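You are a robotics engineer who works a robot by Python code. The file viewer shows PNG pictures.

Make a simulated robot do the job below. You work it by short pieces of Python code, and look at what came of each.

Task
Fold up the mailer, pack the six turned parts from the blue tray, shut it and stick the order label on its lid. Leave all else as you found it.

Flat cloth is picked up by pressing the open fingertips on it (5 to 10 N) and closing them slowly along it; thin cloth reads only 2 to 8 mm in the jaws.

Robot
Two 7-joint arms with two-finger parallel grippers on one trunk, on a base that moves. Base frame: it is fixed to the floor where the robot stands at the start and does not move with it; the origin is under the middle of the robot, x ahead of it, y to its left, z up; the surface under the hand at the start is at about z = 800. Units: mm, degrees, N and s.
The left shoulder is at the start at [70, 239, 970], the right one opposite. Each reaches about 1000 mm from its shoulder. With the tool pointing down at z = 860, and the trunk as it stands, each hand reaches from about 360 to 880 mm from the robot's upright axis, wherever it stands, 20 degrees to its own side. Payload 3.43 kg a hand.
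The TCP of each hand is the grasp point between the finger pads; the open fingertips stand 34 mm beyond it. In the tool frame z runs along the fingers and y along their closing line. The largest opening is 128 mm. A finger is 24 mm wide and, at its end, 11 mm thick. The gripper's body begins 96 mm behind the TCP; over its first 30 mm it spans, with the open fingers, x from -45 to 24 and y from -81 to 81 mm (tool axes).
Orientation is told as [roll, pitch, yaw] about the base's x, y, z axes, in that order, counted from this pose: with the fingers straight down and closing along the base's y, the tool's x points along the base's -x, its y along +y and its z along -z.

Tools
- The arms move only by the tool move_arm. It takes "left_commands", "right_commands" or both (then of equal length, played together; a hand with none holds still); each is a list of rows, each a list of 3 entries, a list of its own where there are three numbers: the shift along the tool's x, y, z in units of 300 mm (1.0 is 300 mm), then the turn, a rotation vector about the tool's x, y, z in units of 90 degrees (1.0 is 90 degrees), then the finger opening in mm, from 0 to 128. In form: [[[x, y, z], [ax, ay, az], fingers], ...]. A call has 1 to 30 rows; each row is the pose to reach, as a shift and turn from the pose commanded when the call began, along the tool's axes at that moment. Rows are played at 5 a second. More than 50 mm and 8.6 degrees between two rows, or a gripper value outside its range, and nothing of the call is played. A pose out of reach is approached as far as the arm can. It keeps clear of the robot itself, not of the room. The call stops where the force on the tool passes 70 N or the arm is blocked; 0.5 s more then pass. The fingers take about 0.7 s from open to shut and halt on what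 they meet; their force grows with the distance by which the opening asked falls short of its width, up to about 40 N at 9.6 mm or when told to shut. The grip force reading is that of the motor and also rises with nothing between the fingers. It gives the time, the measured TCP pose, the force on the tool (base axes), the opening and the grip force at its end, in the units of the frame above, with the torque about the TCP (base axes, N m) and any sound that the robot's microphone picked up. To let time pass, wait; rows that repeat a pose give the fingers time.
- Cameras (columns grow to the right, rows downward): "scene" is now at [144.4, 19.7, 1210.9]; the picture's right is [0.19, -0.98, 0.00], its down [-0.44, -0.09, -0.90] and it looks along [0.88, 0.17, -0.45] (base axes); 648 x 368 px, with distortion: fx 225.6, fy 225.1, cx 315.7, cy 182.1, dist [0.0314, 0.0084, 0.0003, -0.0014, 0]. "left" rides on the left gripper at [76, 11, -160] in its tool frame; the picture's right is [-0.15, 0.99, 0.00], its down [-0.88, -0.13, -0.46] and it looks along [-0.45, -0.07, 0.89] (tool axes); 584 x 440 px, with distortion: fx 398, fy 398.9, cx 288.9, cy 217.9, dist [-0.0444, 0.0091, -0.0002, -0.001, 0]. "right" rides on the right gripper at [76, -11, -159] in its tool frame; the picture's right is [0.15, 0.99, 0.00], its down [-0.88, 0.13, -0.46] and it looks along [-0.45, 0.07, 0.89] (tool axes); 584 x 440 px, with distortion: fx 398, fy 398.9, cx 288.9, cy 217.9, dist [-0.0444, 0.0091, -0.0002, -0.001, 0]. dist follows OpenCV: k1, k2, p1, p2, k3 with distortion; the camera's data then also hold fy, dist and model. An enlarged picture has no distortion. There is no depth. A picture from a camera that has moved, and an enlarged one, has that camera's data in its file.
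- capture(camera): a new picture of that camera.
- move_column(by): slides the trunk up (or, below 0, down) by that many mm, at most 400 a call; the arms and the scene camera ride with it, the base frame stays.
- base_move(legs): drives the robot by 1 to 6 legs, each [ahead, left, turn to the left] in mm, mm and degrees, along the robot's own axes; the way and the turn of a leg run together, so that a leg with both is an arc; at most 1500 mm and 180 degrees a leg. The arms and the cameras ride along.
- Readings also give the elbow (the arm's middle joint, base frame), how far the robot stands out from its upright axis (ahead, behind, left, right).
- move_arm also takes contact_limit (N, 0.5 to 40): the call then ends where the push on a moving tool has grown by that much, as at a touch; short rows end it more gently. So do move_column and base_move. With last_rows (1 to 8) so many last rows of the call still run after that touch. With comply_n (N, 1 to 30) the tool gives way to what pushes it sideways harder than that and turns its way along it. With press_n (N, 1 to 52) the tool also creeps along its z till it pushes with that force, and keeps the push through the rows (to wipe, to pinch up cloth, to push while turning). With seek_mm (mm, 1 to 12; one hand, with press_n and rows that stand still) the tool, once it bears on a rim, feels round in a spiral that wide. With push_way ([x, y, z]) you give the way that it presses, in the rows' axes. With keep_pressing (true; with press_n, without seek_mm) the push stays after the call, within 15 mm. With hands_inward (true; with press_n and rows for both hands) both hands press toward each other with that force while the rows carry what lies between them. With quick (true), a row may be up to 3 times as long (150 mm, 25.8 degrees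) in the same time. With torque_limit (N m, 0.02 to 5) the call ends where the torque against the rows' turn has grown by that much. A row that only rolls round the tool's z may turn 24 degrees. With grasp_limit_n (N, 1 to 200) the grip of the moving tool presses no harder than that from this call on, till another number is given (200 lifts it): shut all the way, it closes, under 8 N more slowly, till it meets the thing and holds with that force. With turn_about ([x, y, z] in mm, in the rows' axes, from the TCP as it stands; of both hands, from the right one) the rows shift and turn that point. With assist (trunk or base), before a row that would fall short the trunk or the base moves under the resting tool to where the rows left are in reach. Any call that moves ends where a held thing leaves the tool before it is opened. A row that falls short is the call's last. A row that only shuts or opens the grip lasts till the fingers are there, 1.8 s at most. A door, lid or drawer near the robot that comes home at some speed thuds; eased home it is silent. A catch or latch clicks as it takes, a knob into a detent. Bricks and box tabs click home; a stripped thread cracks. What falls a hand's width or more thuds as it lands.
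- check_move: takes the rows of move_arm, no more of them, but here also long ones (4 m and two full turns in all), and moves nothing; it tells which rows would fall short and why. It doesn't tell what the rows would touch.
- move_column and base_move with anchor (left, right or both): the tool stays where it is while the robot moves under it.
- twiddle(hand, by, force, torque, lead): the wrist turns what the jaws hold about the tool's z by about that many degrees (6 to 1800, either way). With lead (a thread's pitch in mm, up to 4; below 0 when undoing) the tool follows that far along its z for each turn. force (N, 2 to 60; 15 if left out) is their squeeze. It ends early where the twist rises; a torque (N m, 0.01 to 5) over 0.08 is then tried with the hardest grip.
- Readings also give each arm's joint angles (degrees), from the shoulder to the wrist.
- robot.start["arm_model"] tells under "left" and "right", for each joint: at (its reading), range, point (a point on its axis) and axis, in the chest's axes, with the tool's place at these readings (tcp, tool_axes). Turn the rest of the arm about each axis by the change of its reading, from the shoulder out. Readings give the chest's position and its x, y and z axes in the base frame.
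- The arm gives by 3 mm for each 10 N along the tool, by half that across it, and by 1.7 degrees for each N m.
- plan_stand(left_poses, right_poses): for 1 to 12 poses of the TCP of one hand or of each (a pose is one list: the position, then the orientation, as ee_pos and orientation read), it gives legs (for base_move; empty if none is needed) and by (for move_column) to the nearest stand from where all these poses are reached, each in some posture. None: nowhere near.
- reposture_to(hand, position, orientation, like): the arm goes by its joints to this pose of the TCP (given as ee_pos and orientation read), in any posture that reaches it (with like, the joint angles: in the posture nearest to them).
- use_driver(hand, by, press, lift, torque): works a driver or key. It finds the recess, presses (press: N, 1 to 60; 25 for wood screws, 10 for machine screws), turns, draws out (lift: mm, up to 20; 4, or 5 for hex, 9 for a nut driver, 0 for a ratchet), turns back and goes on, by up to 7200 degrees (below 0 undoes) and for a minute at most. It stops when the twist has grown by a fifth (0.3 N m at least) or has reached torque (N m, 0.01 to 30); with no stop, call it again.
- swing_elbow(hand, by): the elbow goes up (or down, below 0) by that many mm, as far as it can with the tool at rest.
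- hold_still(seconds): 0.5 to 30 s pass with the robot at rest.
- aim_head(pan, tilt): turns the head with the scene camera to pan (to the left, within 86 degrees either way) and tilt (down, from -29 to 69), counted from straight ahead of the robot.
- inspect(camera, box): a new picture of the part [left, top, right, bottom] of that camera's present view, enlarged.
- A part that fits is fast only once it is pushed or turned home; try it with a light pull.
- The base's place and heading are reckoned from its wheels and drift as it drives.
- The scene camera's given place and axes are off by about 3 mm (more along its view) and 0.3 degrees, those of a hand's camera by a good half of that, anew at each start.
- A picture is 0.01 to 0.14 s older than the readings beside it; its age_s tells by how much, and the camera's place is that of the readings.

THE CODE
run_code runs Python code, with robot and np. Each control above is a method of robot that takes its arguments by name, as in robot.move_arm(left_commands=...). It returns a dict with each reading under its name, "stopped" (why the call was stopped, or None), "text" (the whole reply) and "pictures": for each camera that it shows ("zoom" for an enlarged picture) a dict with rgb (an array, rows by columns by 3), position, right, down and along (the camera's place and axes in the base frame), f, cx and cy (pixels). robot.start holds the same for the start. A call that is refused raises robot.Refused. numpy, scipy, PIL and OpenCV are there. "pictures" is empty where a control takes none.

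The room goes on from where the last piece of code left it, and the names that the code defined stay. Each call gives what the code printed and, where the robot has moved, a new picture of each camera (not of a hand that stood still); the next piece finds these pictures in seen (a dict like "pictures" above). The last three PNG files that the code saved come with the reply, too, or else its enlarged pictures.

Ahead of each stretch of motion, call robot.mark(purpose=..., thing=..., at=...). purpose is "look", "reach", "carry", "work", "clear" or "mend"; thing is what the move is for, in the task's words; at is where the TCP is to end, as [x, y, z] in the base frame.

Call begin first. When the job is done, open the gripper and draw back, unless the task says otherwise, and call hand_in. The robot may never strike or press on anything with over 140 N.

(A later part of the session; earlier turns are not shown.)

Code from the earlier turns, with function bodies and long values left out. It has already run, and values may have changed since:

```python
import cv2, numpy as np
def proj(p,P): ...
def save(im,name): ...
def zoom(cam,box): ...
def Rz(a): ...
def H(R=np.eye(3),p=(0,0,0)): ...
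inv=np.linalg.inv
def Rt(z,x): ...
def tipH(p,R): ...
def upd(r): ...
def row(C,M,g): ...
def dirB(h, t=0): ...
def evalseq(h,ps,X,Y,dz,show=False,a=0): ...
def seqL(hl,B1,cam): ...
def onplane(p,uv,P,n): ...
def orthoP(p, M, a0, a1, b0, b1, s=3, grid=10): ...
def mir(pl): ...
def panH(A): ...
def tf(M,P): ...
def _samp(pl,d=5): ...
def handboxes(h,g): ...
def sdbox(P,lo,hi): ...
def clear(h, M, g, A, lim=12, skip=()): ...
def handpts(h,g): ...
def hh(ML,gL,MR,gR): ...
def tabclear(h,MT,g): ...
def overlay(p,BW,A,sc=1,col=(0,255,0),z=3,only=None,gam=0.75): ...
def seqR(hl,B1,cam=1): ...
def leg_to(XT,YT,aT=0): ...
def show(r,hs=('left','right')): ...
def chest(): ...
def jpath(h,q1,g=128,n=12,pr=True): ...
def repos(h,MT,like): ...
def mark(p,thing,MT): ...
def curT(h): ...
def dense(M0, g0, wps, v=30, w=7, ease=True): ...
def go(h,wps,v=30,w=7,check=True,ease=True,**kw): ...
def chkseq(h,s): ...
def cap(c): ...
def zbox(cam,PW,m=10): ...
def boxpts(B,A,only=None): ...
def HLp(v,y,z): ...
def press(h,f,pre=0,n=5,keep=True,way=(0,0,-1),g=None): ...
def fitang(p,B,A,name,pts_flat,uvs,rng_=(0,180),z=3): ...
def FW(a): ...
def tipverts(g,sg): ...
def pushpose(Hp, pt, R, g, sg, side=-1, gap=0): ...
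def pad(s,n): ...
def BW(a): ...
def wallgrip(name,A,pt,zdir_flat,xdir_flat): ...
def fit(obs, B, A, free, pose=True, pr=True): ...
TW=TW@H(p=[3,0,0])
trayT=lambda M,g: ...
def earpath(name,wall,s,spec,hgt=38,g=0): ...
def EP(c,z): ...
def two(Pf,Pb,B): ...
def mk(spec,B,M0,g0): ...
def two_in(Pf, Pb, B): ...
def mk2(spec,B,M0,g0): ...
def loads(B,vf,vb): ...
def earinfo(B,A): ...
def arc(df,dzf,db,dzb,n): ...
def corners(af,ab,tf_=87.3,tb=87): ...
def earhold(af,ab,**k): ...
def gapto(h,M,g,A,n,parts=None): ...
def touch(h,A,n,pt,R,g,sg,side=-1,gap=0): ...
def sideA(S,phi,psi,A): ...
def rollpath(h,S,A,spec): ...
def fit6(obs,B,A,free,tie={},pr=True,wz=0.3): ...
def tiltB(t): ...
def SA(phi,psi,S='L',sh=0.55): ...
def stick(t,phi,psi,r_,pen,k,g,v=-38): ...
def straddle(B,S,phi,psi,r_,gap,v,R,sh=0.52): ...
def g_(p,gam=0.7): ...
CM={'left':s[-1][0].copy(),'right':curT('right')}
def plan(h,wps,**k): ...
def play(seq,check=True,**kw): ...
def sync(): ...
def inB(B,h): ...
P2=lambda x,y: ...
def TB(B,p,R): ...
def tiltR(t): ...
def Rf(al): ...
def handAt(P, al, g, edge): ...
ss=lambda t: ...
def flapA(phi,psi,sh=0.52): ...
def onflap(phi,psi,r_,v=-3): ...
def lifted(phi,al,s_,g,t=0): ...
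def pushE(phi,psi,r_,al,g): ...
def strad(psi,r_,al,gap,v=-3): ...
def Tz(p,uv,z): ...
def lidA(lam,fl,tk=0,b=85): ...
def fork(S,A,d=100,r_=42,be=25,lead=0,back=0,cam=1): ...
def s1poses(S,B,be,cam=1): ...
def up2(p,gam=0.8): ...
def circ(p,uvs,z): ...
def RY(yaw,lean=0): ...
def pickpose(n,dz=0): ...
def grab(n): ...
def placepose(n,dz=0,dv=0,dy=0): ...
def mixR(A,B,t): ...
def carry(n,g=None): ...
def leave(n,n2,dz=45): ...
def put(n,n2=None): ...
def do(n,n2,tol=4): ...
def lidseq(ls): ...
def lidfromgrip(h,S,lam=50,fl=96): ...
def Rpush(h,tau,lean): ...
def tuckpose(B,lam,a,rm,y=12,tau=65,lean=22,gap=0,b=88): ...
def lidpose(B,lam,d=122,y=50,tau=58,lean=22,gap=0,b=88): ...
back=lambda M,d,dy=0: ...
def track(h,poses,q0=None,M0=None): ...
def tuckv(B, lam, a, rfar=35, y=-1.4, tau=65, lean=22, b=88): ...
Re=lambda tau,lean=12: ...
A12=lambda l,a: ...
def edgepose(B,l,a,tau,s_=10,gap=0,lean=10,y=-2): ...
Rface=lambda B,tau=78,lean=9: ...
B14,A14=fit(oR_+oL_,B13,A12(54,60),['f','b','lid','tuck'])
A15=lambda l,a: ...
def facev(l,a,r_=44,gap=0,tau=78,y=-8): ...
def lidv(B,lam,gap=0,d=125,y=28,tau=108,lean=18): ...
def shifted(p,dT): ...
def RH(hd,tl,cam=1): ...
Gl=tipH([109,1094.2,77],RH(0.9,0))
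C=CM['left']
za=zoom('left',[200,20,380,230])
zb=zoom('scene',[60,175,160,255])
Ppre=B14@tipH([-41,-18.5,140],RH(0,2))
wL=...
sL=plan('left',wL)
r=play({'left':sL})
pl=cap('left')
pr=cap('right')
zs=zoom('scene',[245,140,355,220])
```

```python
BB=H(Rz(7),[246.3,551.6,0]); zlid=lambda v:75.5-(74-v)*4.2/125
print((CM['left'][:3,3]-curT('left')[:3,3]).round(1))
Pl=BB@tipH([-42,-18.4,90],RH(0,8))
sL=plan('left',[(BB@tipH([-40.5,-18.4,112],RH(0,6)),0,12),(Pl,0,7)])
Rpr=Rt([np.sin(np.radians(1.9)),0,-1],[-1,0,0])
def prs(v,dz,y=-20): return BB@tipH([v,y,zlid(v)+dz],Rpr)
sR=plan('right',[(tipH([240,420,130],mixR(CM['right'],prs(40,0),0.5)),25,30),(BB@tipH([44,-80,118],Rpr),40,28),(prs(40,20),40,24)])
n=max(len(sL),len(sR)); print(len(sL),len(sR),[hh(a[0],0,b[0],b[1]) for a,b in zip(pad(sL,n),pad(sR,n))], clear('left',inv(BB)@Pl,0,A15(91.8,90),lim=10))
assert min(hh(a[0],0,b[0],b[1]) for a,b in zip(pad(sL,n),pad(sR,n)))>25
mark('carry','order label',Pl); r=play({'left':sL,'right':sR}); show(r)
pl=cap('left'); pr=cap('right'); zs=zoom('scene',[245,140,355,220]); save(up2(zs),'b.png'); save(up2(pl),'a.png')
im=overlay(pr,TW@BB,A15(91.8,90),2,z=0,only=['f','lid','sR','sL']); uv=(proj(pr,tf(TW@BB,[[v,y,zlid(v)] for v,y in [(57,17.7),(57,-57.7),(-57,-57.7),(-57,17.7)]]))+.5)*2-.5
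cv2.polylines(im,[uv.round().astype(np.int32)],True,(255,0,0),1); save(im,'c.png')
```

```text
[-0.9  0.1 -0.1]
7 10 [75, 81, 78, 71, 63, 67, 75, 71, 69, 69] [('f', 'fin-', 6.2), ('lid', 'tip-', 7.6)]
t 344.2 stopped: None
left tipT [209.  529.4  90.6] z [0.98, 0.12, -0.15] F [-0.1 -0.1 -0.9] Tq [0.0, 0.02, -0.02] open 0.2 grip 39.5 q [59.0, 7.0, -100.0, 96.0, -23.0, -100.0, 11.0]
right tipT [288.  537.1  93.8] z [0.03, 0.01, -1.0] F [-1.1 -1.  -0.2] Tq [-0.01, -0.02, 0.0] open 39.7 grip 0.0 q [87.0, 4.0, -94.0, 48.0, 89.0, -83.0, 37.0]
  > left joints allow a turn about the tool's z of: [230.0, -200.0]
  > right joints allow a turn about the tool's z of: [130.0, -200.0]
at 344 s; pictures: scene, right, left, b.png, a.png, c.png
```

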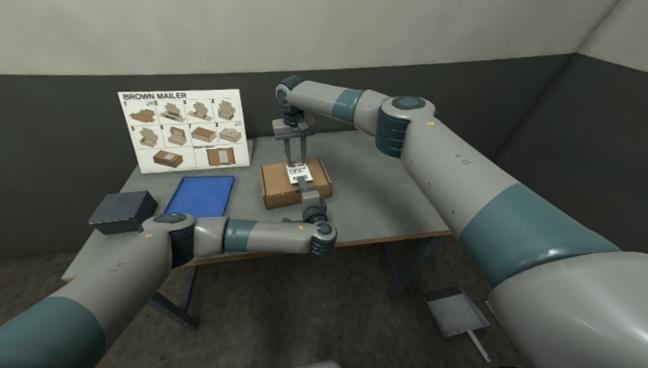

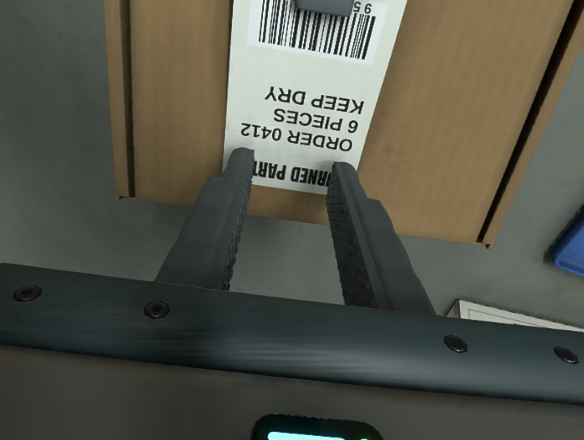

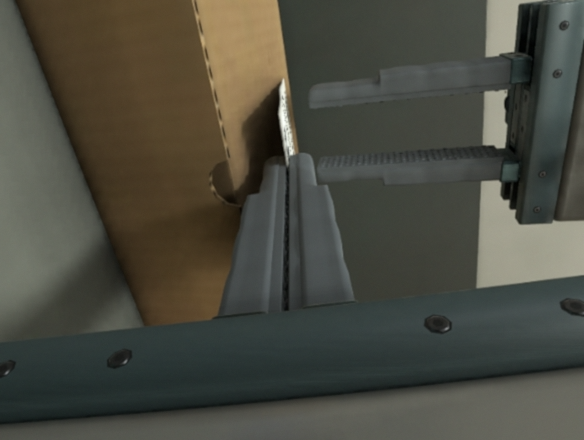

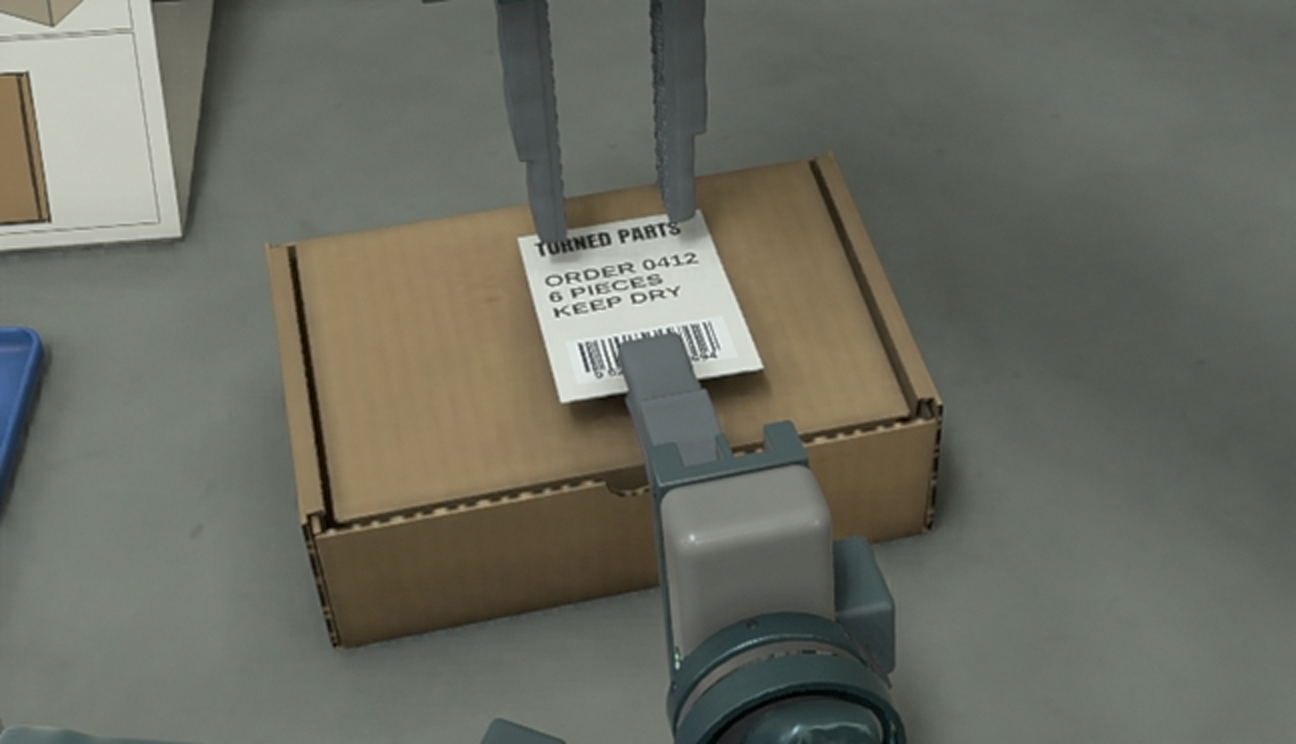

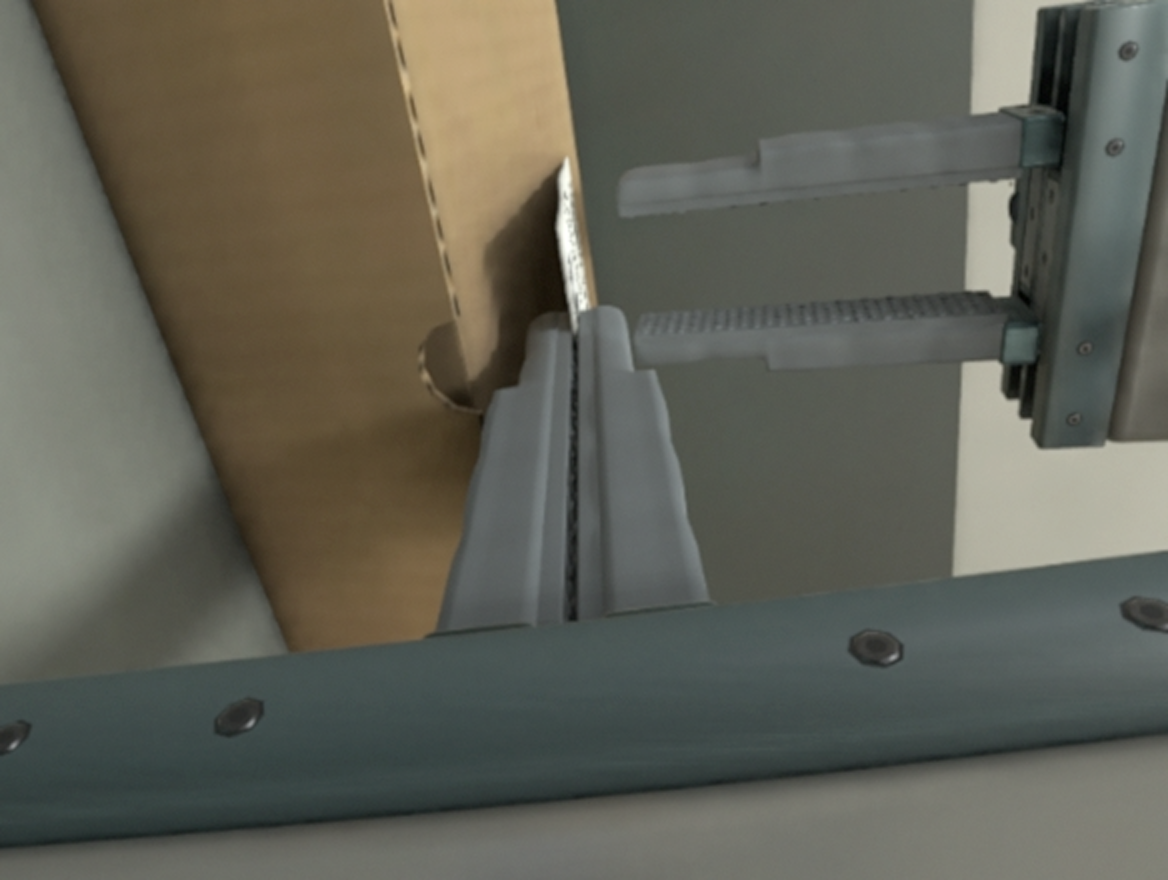

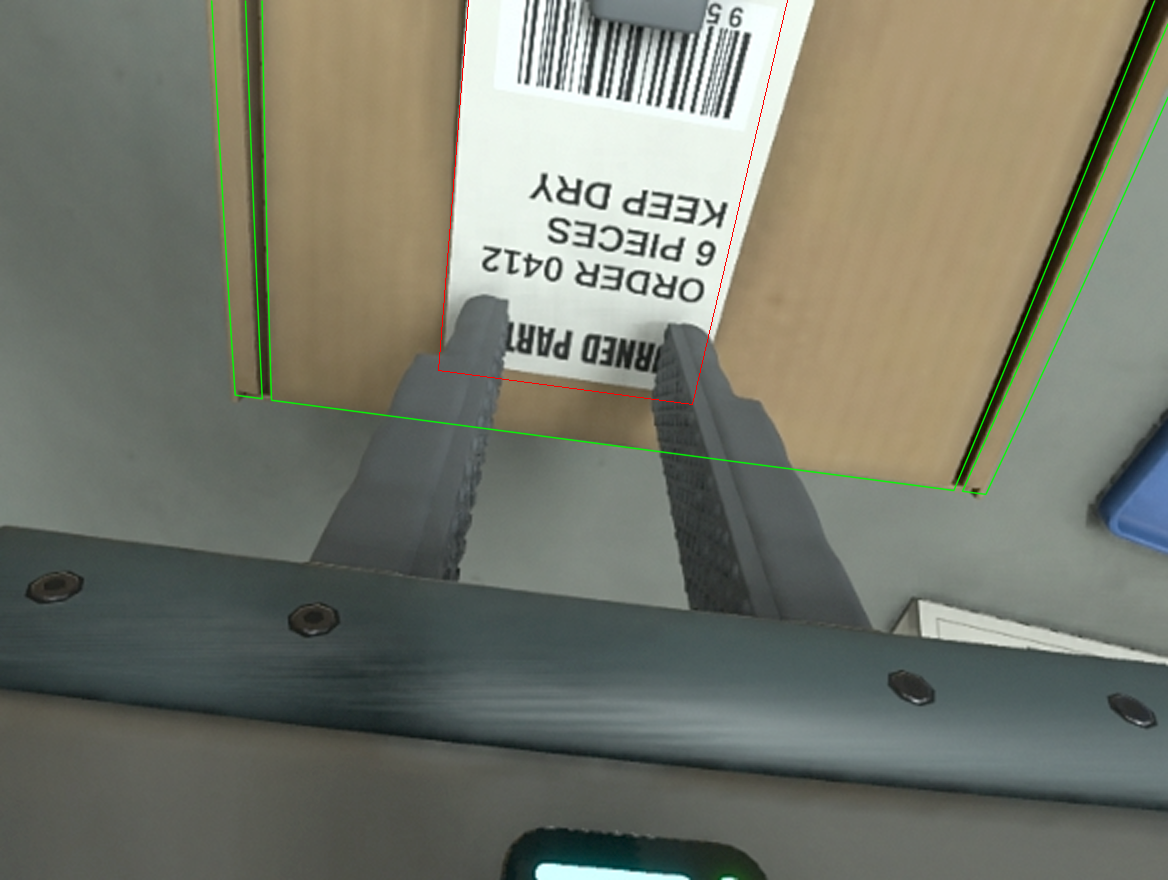

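```python
print(inB(BB,'left'), inB(BB,'right'))
z=robot.inspect(camera='scene',box=[245,130,365,220])
z=robot.inspect(camera='right',box=[100,60,500,400])
z=robot.inspect(camera='left',box=[100,60,500,400])
```

```text
left tip in box [-39.7 -17.5  90.6] pads [[-39.7, -17.5, 90.7], [-39.7, -17.5, 90.5]] cmd tip [-42.  -18.4  90. ]
right tip in box [ 39.6 -19.4  93.8] pads [[39.6, 0.4, 93.9], [39.7, -39.3, 93.8]] cmd tip [ 40.  -20.   94.4]
None None
at 344 s; pictures: 663_zoom.png, 664_zoom.png, 665_zoom.png
```

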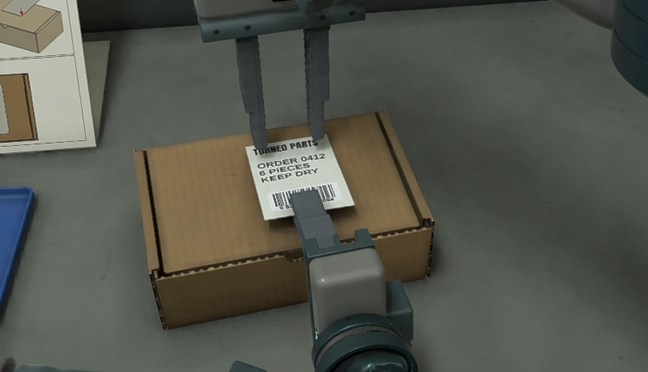

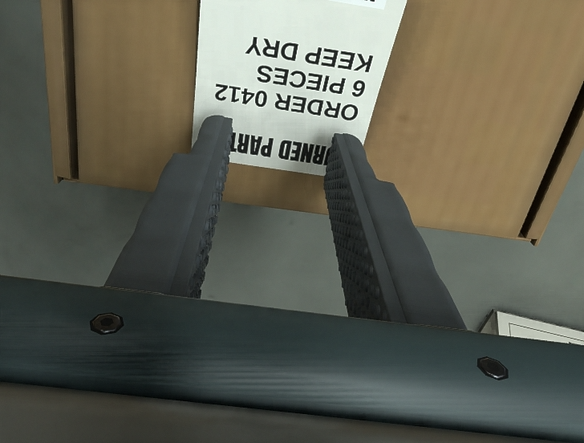

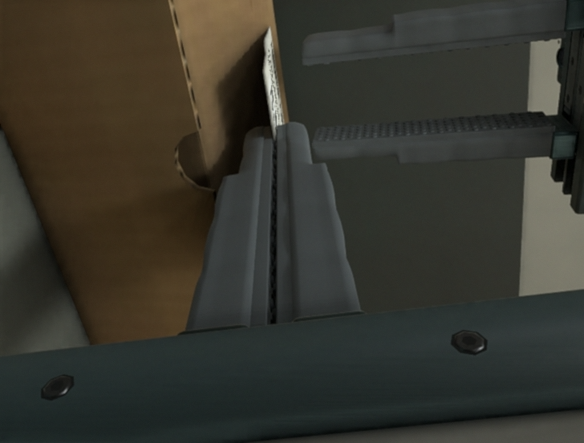

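```python
s=cap('scene')
from PIL import Image
Image.fromarray(s['rgb']).resize((1296,736),Image.LANCZOS).save('sc.png')
z=robot.inspect(camera='scene',box=[180,85,290,175])
Image.fromarray(z['pictures']['zoom']['rgb']).save('card.png')
```

```text
at 344 s; pictures: sc.png, card.png
```

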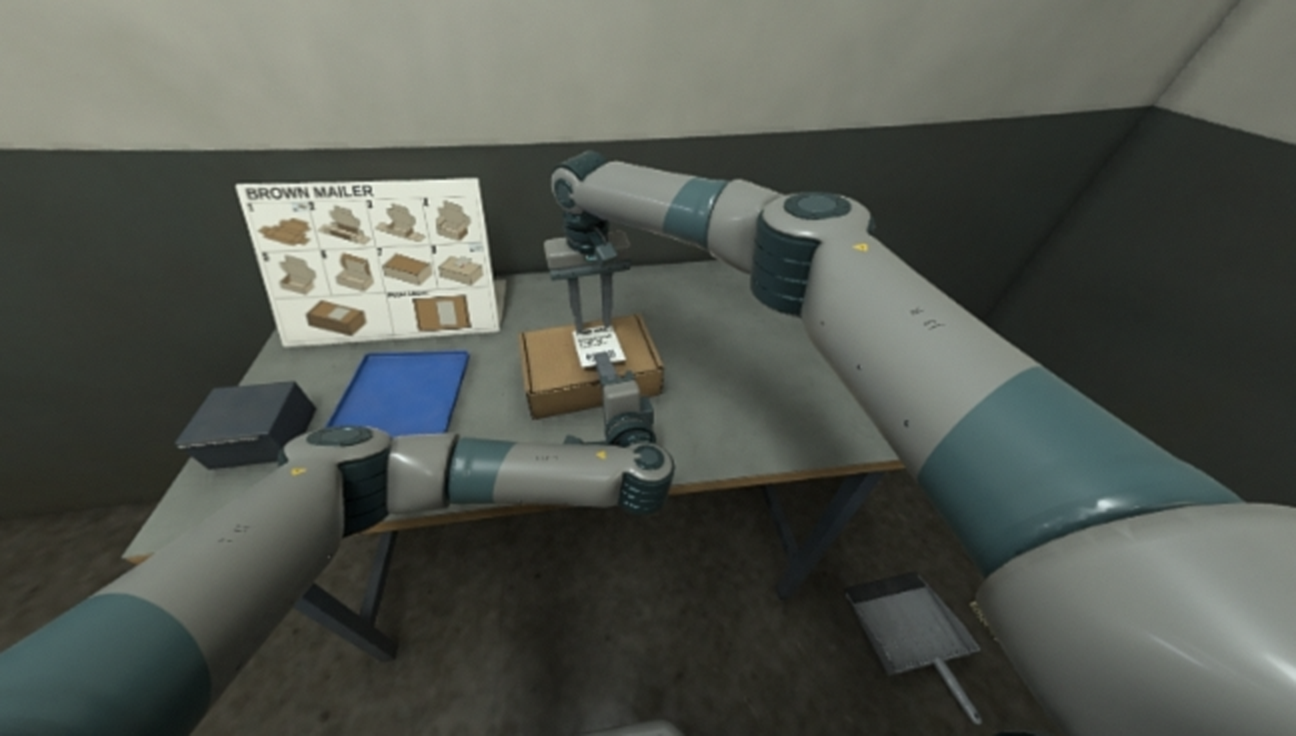

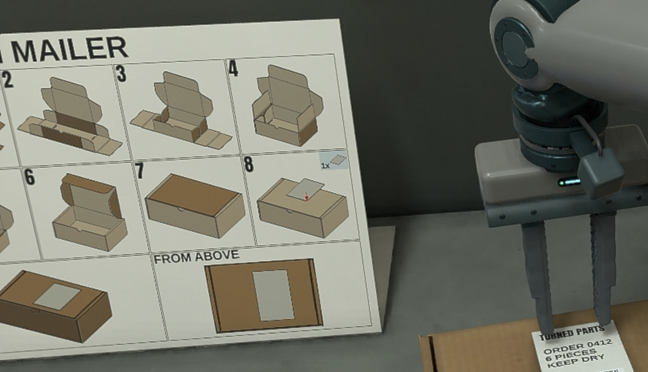

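```python
mark('work','order label',prs(38,0))
r=play({'right':plan('right',[(prs(38,3),40),(prs(38,-6),40,10)])},contact_limit=8)
show(r); inB(BB,'right')
z=robot.inspect(camera='scene',box=[245,130,365,220])
```

```text
t 346.1 stopped: stopped in row 2 (right hand): the force on the tool changed by as much as was asked; the commanded pose now lies on the row's line, as far along as the tool got
left tipT [209.5 529.5  90.4] z [0.98, 0.12, -0.15] F [0.2 0.6 0. ] Tq [-0.01, 0.01, 0.02] open 0.2 grip 39.3 q [59.0, 7.0, -100.0, 96.0, -23.0, -100.0, 11.0]
right tipT [286.2 538.1  76.1] z [0.03, 0.0, -1.0] F [ 0.1 -0.9 -0.1] Tq [-0.02, -0.05, 0.03] open 39.7 grip 0.0 q [85.0, 4.0, -94.0, 47.0, 88.0, -82.0, 37.0]
  > right joints allow a turn about the tool's z of: [130.0, -200.0]
  > stopped in row 2 (right hand): the force on the tool changed by as much as was asked; the commanded pose now lies on the row's line, as far along as the tool got
right tip in box [ 38.  -18.3  76.1] pads [[37.9, 1.6, 76.1], [38.0, -38.1, 76.1]] cmd tip [ 38.  -18.3  76.1]
at 346 s; pictures: scene, right, 670_zoom.png
```

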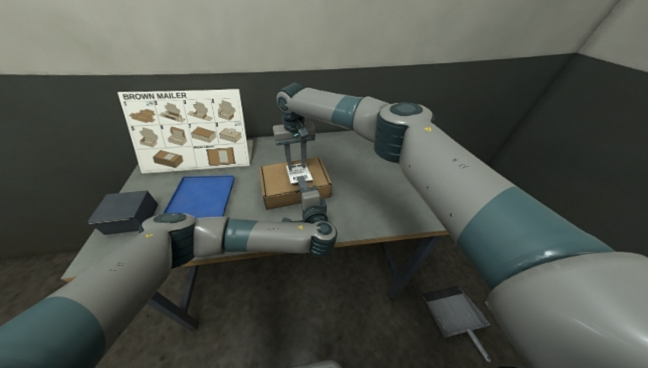

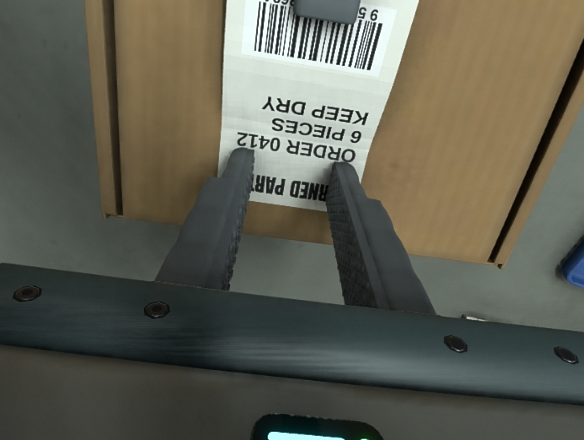

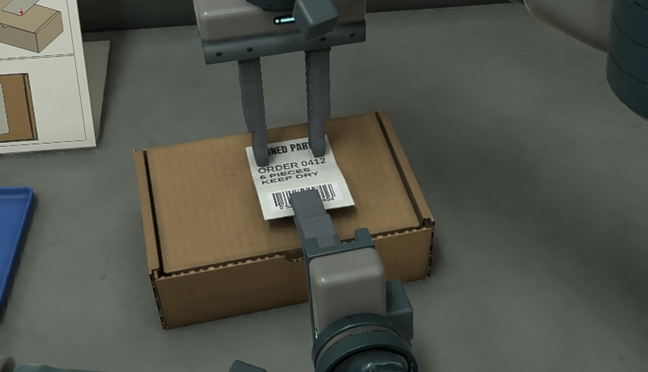

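```python
r=upd(robot.move_arm(right_commands=[[[0,0,0],[0,0,0],40]]*4,press_n=10,keep_pressing=True))
show(r); inB(BB,'right')
print(r['text'])
```

```text
t 347.2 stopped: None
left tipT [209.5 529.5  90.6] z [0.98, 0.13, -0.15] F [ 1.4  0.  -0.9] Tq [0.09, 0.04, -0.05] open 0.2 grip 39.3 q [59.0, 7.0, -100.0, 96.0, -23.0, -100.0, 11.0]
right tipT [286.2 538.1  75.6] z [0.03, 0.0, -1.0] F [-0.7 -0.5 10.4] Tq [-0.07, 0.09, -0.05] open 39.7 grip 0.1 q [85.0, 4.0, -94.0, 47.0, 88.0, -82.0, 36.0]
  > right joints allow a turn about the tool's z of: [130.0, -200.0]
right tip in box [ 38.  -18.3  75.6] pads [[37.9, 1.6, 75.6], [38.0, -38.1, 75.6]] cmd tip [ 38.  -18.3  76.1]
t: 347.2
left_ee_pos: [713.4, -35.3, 895.6]
left_orientation: [81.6, -0.2, -104.2]
left_ft_force: [1.3, -0.5, -0.9]
left_mean force: [1.33, -0.66, -0.44]
left_torque: [0.1, 0.0, -0.05]
left_opening: 0.2
left_grasp_force: 39.3
left_joint angles: [58.8, 6.9, -100.5, 96.3, -22.7, -100.3, 11.0]
left_elbow: [606.6, 331.6, 1002.0]
right_ee_pos: [819.5, -63.4, 909.6]
right_orientation: [0.0, -1.9, -14.4]
right_ft_force: [-0.8, -0.2, 10.4]
right_mean force: [-0.37, -0.12, 8.16]
right_still pressing with: 10
right_torque: [-0.03, 0.11, -0.05]
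right_opening: 39.7
right_grasp_force: 0.1
right_joint angles: [84.7, 4.1, -93.9, 46.8, 87.7, -81.5, 36.5]
right_elbow: [486.9, -153.6, 1188.7]
right joints allow a turn about the tool's z of: [130.0, -200.0]
trunk travel left (down, up): [-710.0, 230.0]
robot x, y, heading: [104.3, 245.6, -21.3]
stands out: [826.0, 299.0, 320.0, 314.0]
chest position: [111.2, 246.4, 1229.0]
chest axes: [[0.9323, -0.3616, -0.0038], [0.3616, 0.9323, 0.0002], [0.0034, -0.0015, 1.0]]
head pan, tilt: [-8.0, 45.0]
at 347 s; pictures: scene
```

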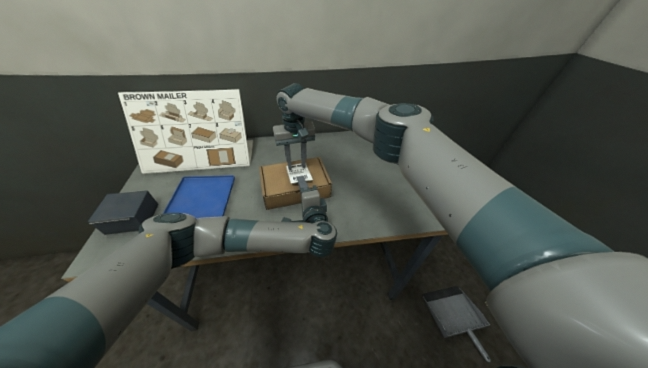

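```python
LP=lambda v,y,z,hd=0,t=8: BB@tipH([v,y,z],RH(hd,t))
print(np.round(CM['left']-LP(-42,-18.4,90),2))
wl=[(LP(-43,-18.4,93),8),(LP(-44,-18.4,93.5),9),(LP(-85,-18.4,98),10),(LP(-110,20,130,0,20),40),(LP(-110,130,190,0,45),70)]
sl=plan('left',wl); print(len(sl))
print(robot.check_move(left_commands=[row(CM['left'],M,g) for M,g in sl[:30]])['text'])
for M,g in sl: print(np.round((inv(BB)@M)[:3,3]+34*(inv(BB)@M)[:3,2],1),round(g,1))
```

```text
[[-0.   0.  -0.   2.6]
 [-0.   0.   0.   1.1]
 [-0.  -0.  -0.   0.7]
 [ 0.   0.   0.   0. ]]
10
every row is in reach
[-49.4 -18.4  94.1] 9.1
[-75.9 -18.4  97. ] 9.8
[-92.3  -7.  107.4] 18.9
[-103.5   10.3  121.8] 32.4
[-109.8   29.7  135.2] 42.6
[-109.4   52.   147.1] 48.7
[-109.3   74.3  159.2] 54.8
[-109.4   96.6  171.4] 60.9
[-109.8  118.9  183.8] 67.0
[-110.  130.  190.] 70.0
at 347 s; pictures: scene
```

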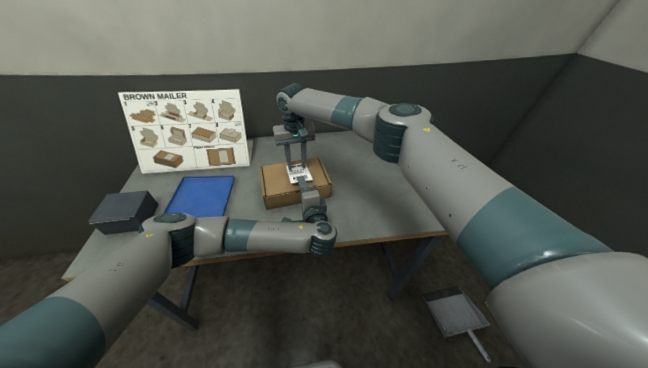

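```python
a=[(LP(-40,-17.5,93),8),(LP(-41,-17.5,94.5),9)]
b=dense(a[-1][0],9,[(LP(-88,-17.5,98),10,20),(LP(-112,20,130,0,20),40,35),(LP(-115,140,190,0,45),70,40)])
sl=a+b
mark('clear','order label',sl[-1][0])
r=play({'left':sl})
show(r); inB(BB,'right'); inB(BB,'left')
z=robot.inspect(camera='scene',box=[245,130,365,220])
z=robot.inspect(camera='right',box=[120,0,500,290])
```

```text
t 350.8 stopped: None
left tipT [116.3 674.8 188.5] z [0.7, 0.08, -0.71] F [-1.1  0.3  1.1] Tq [0.0, -0.01, 0.0] open 70.2 grip 0.1 q [67.0, 27.0, -72.0, 132.0, 30.0, -114.0, -2.0]
right tipT [286.3 538.2  75.6] z [0.03, 0.0, -1.0] F [ 0.2 -2.3 10.5] Tq [-0.08, 0.1, 0.01] open 39.7 grip 0.1 q [85.0, 4.0, -94.0, 47.0, 88.0, -82.0, 36.0]
  > left joints allow a turn about the tool's z of: [230.0, -170.0]
right tip in box [ 38.  -18.2  75.6] pads [[38.0, 1.7, 75.6], [38.1, -38.0, 75.6]] cmd tip [ 38.  -18.3  76.1]
left tip in box [-114.1  138.1  188.5] pads [[-89.2, 138.0, 213.3], [-138.9, 138.2, 163.6]] cmd tip [-115.  140.  190.]
at 351 s; pictures: scene, left, 678_zoom.png, 679_zoom.png
```

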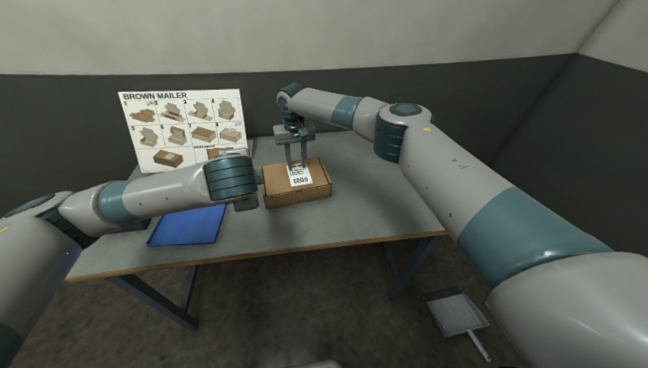

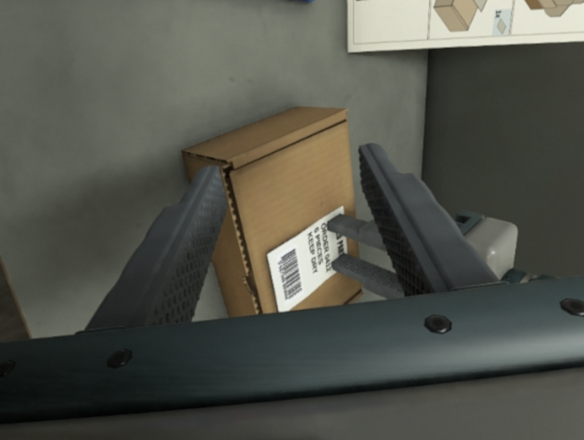

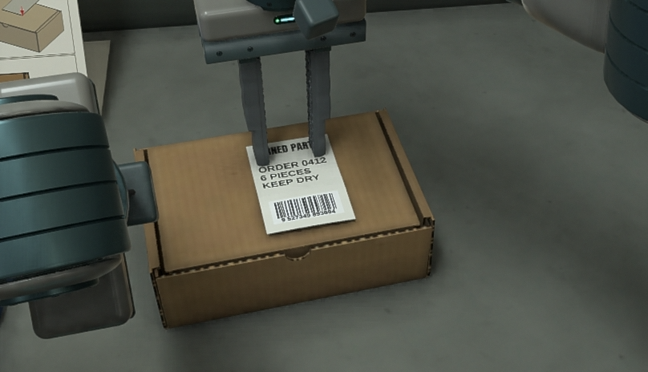

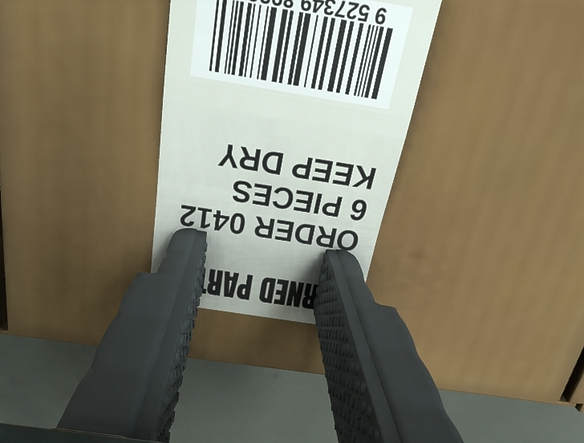

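```python
def step_press(v0,v1,g=40,y=-21,n=5,F=10):
    # commanded pose lies ~3.5 mm under the measured one while pressing
    M=CM['right'].copy()
    mark('work','order label',prs(v1,2,y))
    s=[(prs(v0,10,y),g),(prs(v0*.75+v1*.25,16,y),g),(prs(v0*.25+v1*.75,16,y),g),(prs(v1,10,y),g),(prs(v1,6,y),g)]
    r=play({'right':s}); show(r,('right',)); inB(BB,'right')
    return r
CM['right']=prs(38,75.6-zlid(38)-3.0,-20)
r=step_press(38,-1)
```

```text
t 352.7 stopped: None
right tipT [248.6 533.1  77.2] z [0.03, 0.0, -1.0] F [ 0.8 -0.2 -0.2] Tq [0.02, 0.01, -0.01] open 39.7 grip 0.0 q [85.0, 10.0, -94.0, 62.0, 86.0, -82.0, 46.0]
  > right joints allow a turn about the tool's z of: [130.0, -210.0]
right tip in box [  0.  -18.7  77.2] pads [[0.0, 1.2, 77.2], [0.0, -38.5, 77.2]] cmd tip [ -1. -21.  79.]
at 353 s; pictures: scene, right
```

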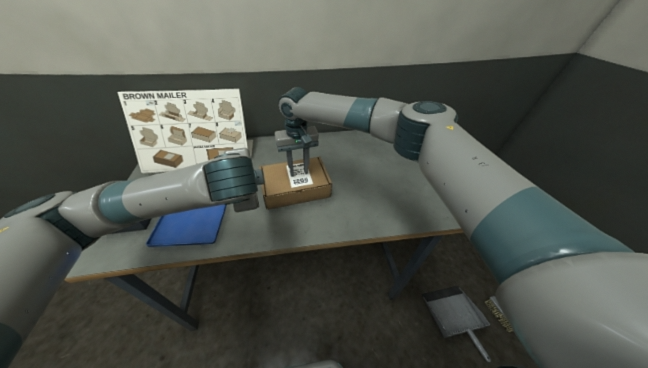

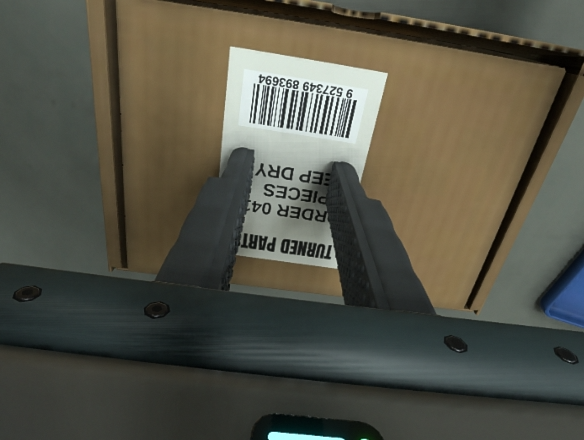

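```python
r=upd(robot.move_arm(right_commands=[[[0,0,0],[0,0,0],40]]*6,press_n=10))
show(r,('right',)); inB(BB,'right'); print([l for l in r['text'].split('\n') if 'right_mean' in l or 'press' in l])
zt=(inv(BB)@curT('right')); zt=(zt[:3,3]+34*zt[:3,2]); print(zt)
```

```text
t 354.1 stopped: None
right tipT [248.7 531.3  74.8] z [0.03, 0.0, -1.0] F [-1.7 -0.9 11.7] Tq [-0.04, 0.05, 0.0] open 39.7 grip 0.0 q [84.0, 10.0, -93.0, 61.0, 86.0, -82.0, 45.0]
  > right joints allow a turn about the tool's z of: [130.0, -210.0]
right tip in box [ -0.  -20.4  74.8] pads [[-0.0, -0.6, 74.8], [-0.0, -40.3, 74.8]] cmd tip [ -1. -21.  79.]
['right_mean force: [-0.74, 0.21, 8.2]']
[ -0.  -20.4  74.8]
at 354 s; pictures: scene, right
```

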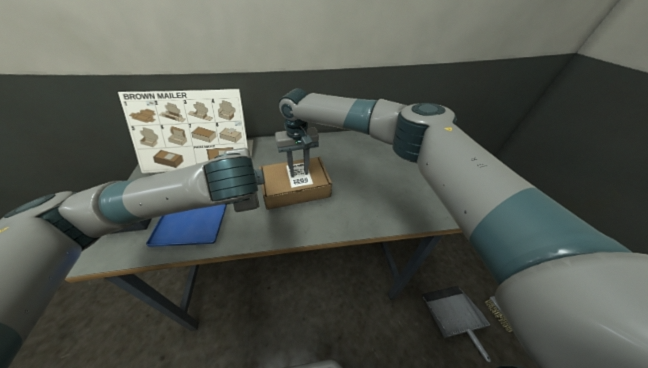

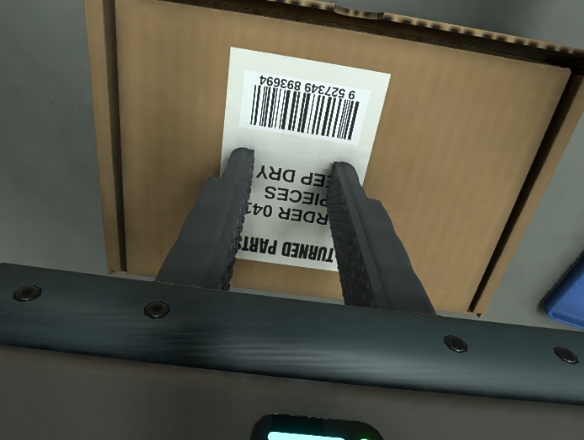

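```python
CM['right']=prs(-1,74.8-zlid(-1)-4.8,-21)
r=step_press(-1,-42)
r=upd(robot.move_arm(right_commands=[[[0,0,0],[0,0,0],40]]*6,press_n=10))
show(r,('right',)); inB(BB,'right'); print([l for l in r['text'].split('\n') if 'right_mean' in l or 'press' in l])
z=robot.inspect(camera='scene',box=[255,140,345,210])
z=robot.inspect(camera='left',box=[220,180,400,330])
```

```text
t 355.5 stopped: None
right tipT [207.8 527.2  76.7] z [0.03, 0.0, -1.0] F [0.  1.1 0.1] Tq [0.01, -0.02, -0.02] open 39.7 grip 0.1 q [84.0, 15.0, -93.0, 75.0, 84.0, -83.0, 54.0]
  > right joints allow a turn about the tool's z of: [120.0, -220.0]
right tip in box [-41.2 -19.5  76.7] pads [[-41.2, 0.3, 76.7], [-41.2, -39.4, 76.7]] cmd tip [-42.  -21.   77.6]
t 356.9 stopped: None
right tipT [207.1 526.3  72.4] z [0.03, 0.01, -1.0] F [-4.5 -1.7 11.6] Tq [-0.07, 0.09, -0.04] open 39.7 grip 0.1 q [84.0, 15.0, -93.0, 74.0, 84.0, -83.0, 53.0]
  > right joints allow a turn about the tool's z of: [120.0, -220.0]
right tip in box [-41.9 -20.4  72.4] pads [[-41.9, -0.5, 72.4], [-41.9, -40.2, 72.4]] cmd tip [-42.  -21.   77.6]
['right_mean force: [-2.25, -0.24, 7.82]']
at 357 s; pictures: scene, right, 689_zoom.png, 690_zoom.png
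```

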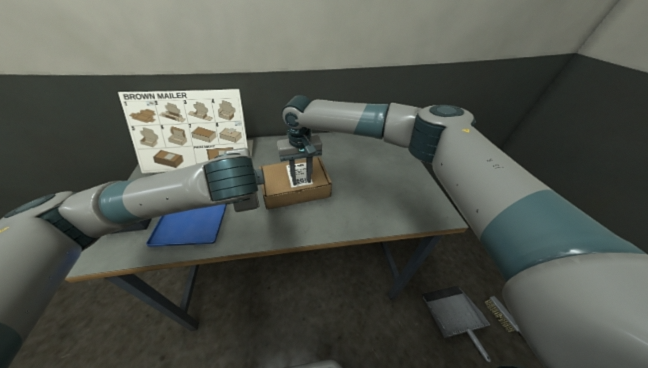

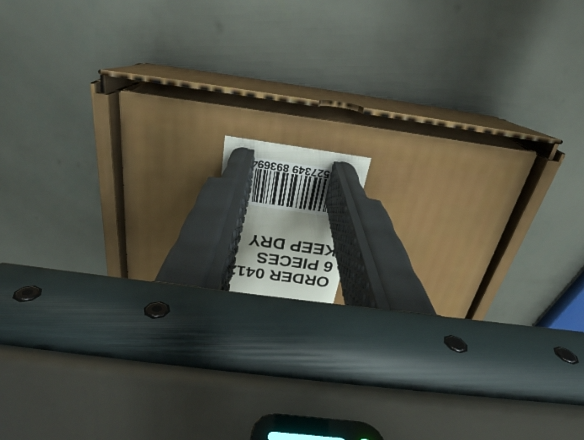

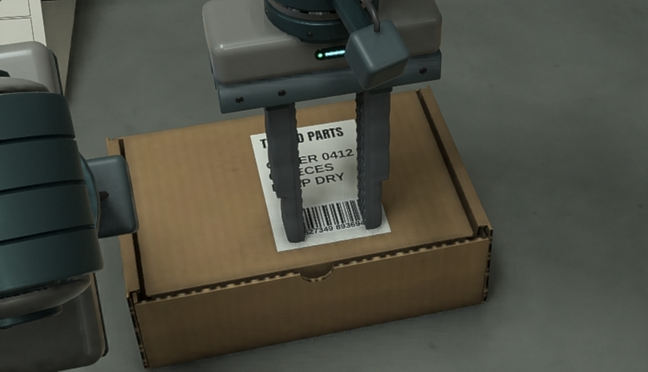

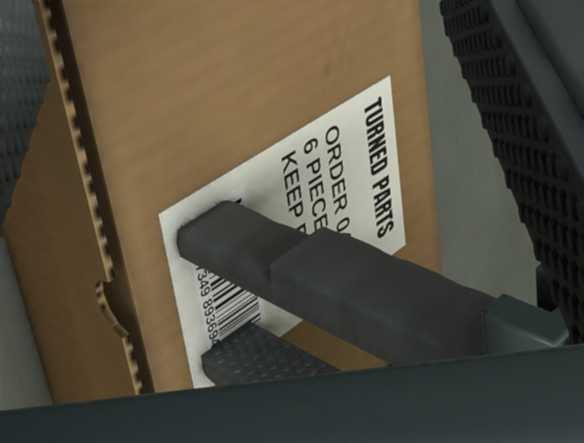

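```python
CM['right']=prs(-42,72.4-zlid(-42)-4.0,-21)
s=plan('right',[(prs(-42,22,-21),42,18),(prs(-20,100,-50),70,35),(prs(10,170,-110),90,35)])
mark('clear','order label',s[-1][0])
r=play({'right':s}); show(r); inB(BB,'right')
z=robot.inspect(camera='scene',box=[255,145,345,215])
z=robot.inspect(camera='left',box=[200,160,400,330])
```

```text
t 359.1 stopped: None
left tipT [114.9 674.6 187.6] z [0.7, 0.08, -0.71] F [-0.6 -0.6  0.3] Tq [0.05, -0.0, -0.02] open 70.2 grip 0.3 q [67.0, 27.0, -73.0, 132.0, 30.0, -114.0, -2.0]
right tipT [269.9 444.3 242.6] z [0.03, 0.01, -1.0] F [ 0.7 -1.5 -0.2] Tq [0.01, -0.01, 0.01] open 90.3 grip 0.1 q [96.0, 17.0, -86.0, 61.0, 91.0, -95.0, 37.0]
  > right joints allow a turn about the tool's z of: [130.0, -200.0]
right tip in box [  10.4 -109.4  242.6] pads [[10.4, -64.2, 242.8], [10.4, -154.5, 242.5]] cmd tip [  10.  -110.   243.3]
at 359 s; pictures: scene, right, 694_zoom.png, 695_zoom.png
```

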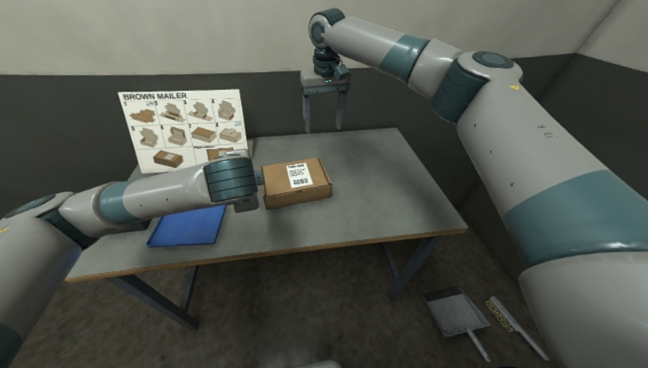

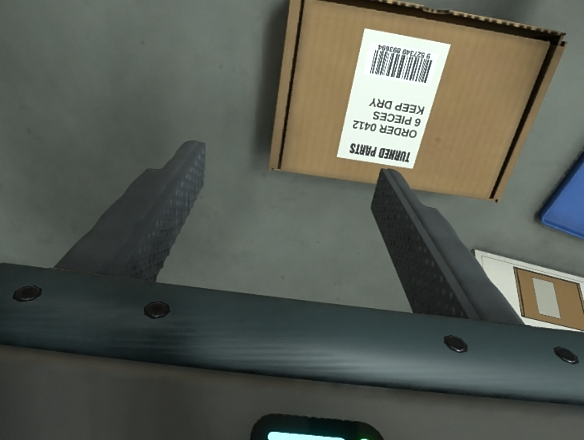

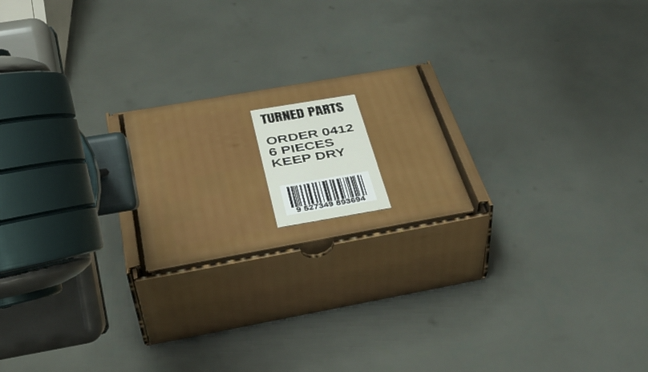

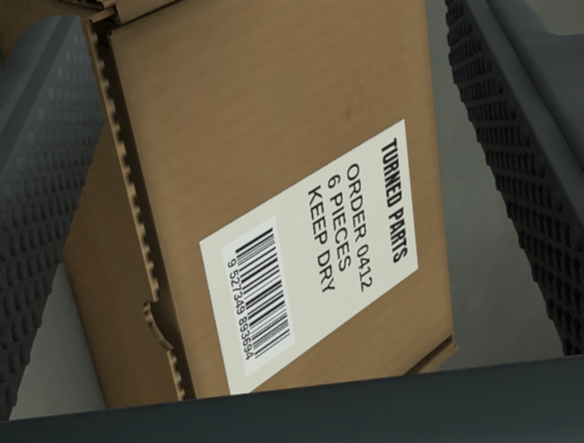

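```python
zr=zoom('right',[260,0,580,220]); Image.fromarray(zr['rgb']).save('a.png')
zs=zoom('scene',[280,158,322,192]); Image.fromarray(zs['rgb']).save('b.png')
zl=zoom('left',[160,80,400,320]); Image.fromarray(zl['rgb']).save('c.png')
import cv2
im=zr['rgb'].astype(int); m=((im.min(2)>150)).astype(np.uint8)
m=cv2.morphologyEx(m,cv2.MORPH_CLOSE,np.ones((15,15),np.uint8))
cs,_=cv2.findContours(m,cv2.RETR_EXTERNAL,cv2.CHAIN_APPROX_NONE); c=max(cs,key=cv2.contourArea)
q=cv2.approxPolyDP(cv2.convexHull(c),8,True)[:,0,:]; print(q)
def onlid(p,u,v):
    d=np.array(p['along'])+np.array(p['right'])*(u-p['cx'])/p['f']+np.array(p['down'])*(v-p['cy'])/p['f']
    A=inv(TW@BB); o=A[:3,:3]@np.array(p['position'])+A[:3,3]; d=A[:3,:3]@d
    z=74
    for _ in range(4):
        P=o+d*(z-o[2])/d[2]; z=zlid(P[0])+1.5
    return P
Q=np.array([onlid(zr,*x) for x in q]); print(np.round(Q,1), np.round(Q.mean(0),1))
```

```text
[[187  74]
 [341 101]
 [271 323]
 [136 303]]
[[-59.9 -55.8  72.5]
 [-59.3  18.8  72.5]
 [ 52.3  17.6  76.3]
 [ 51.8 -57.2  76.3]] [ -3.8 -19.2  74.4]
at 359 s; pictures: a.png, b.png, c.png
```

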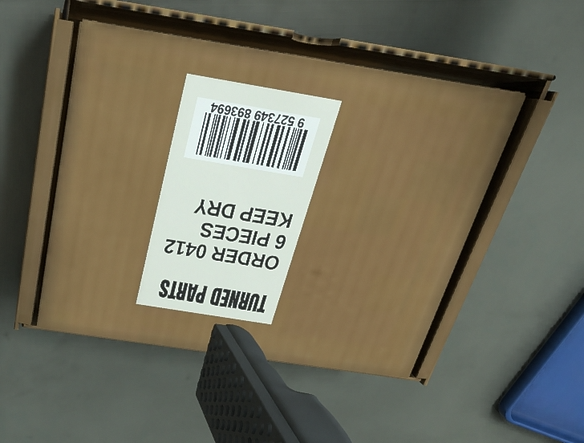

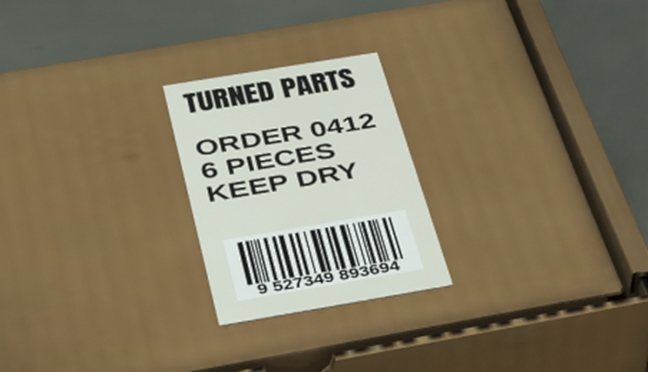

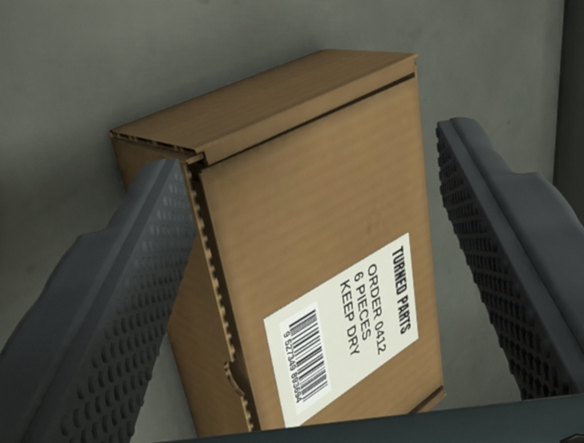

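Request:
hand_in()

```text
Handed in.
```

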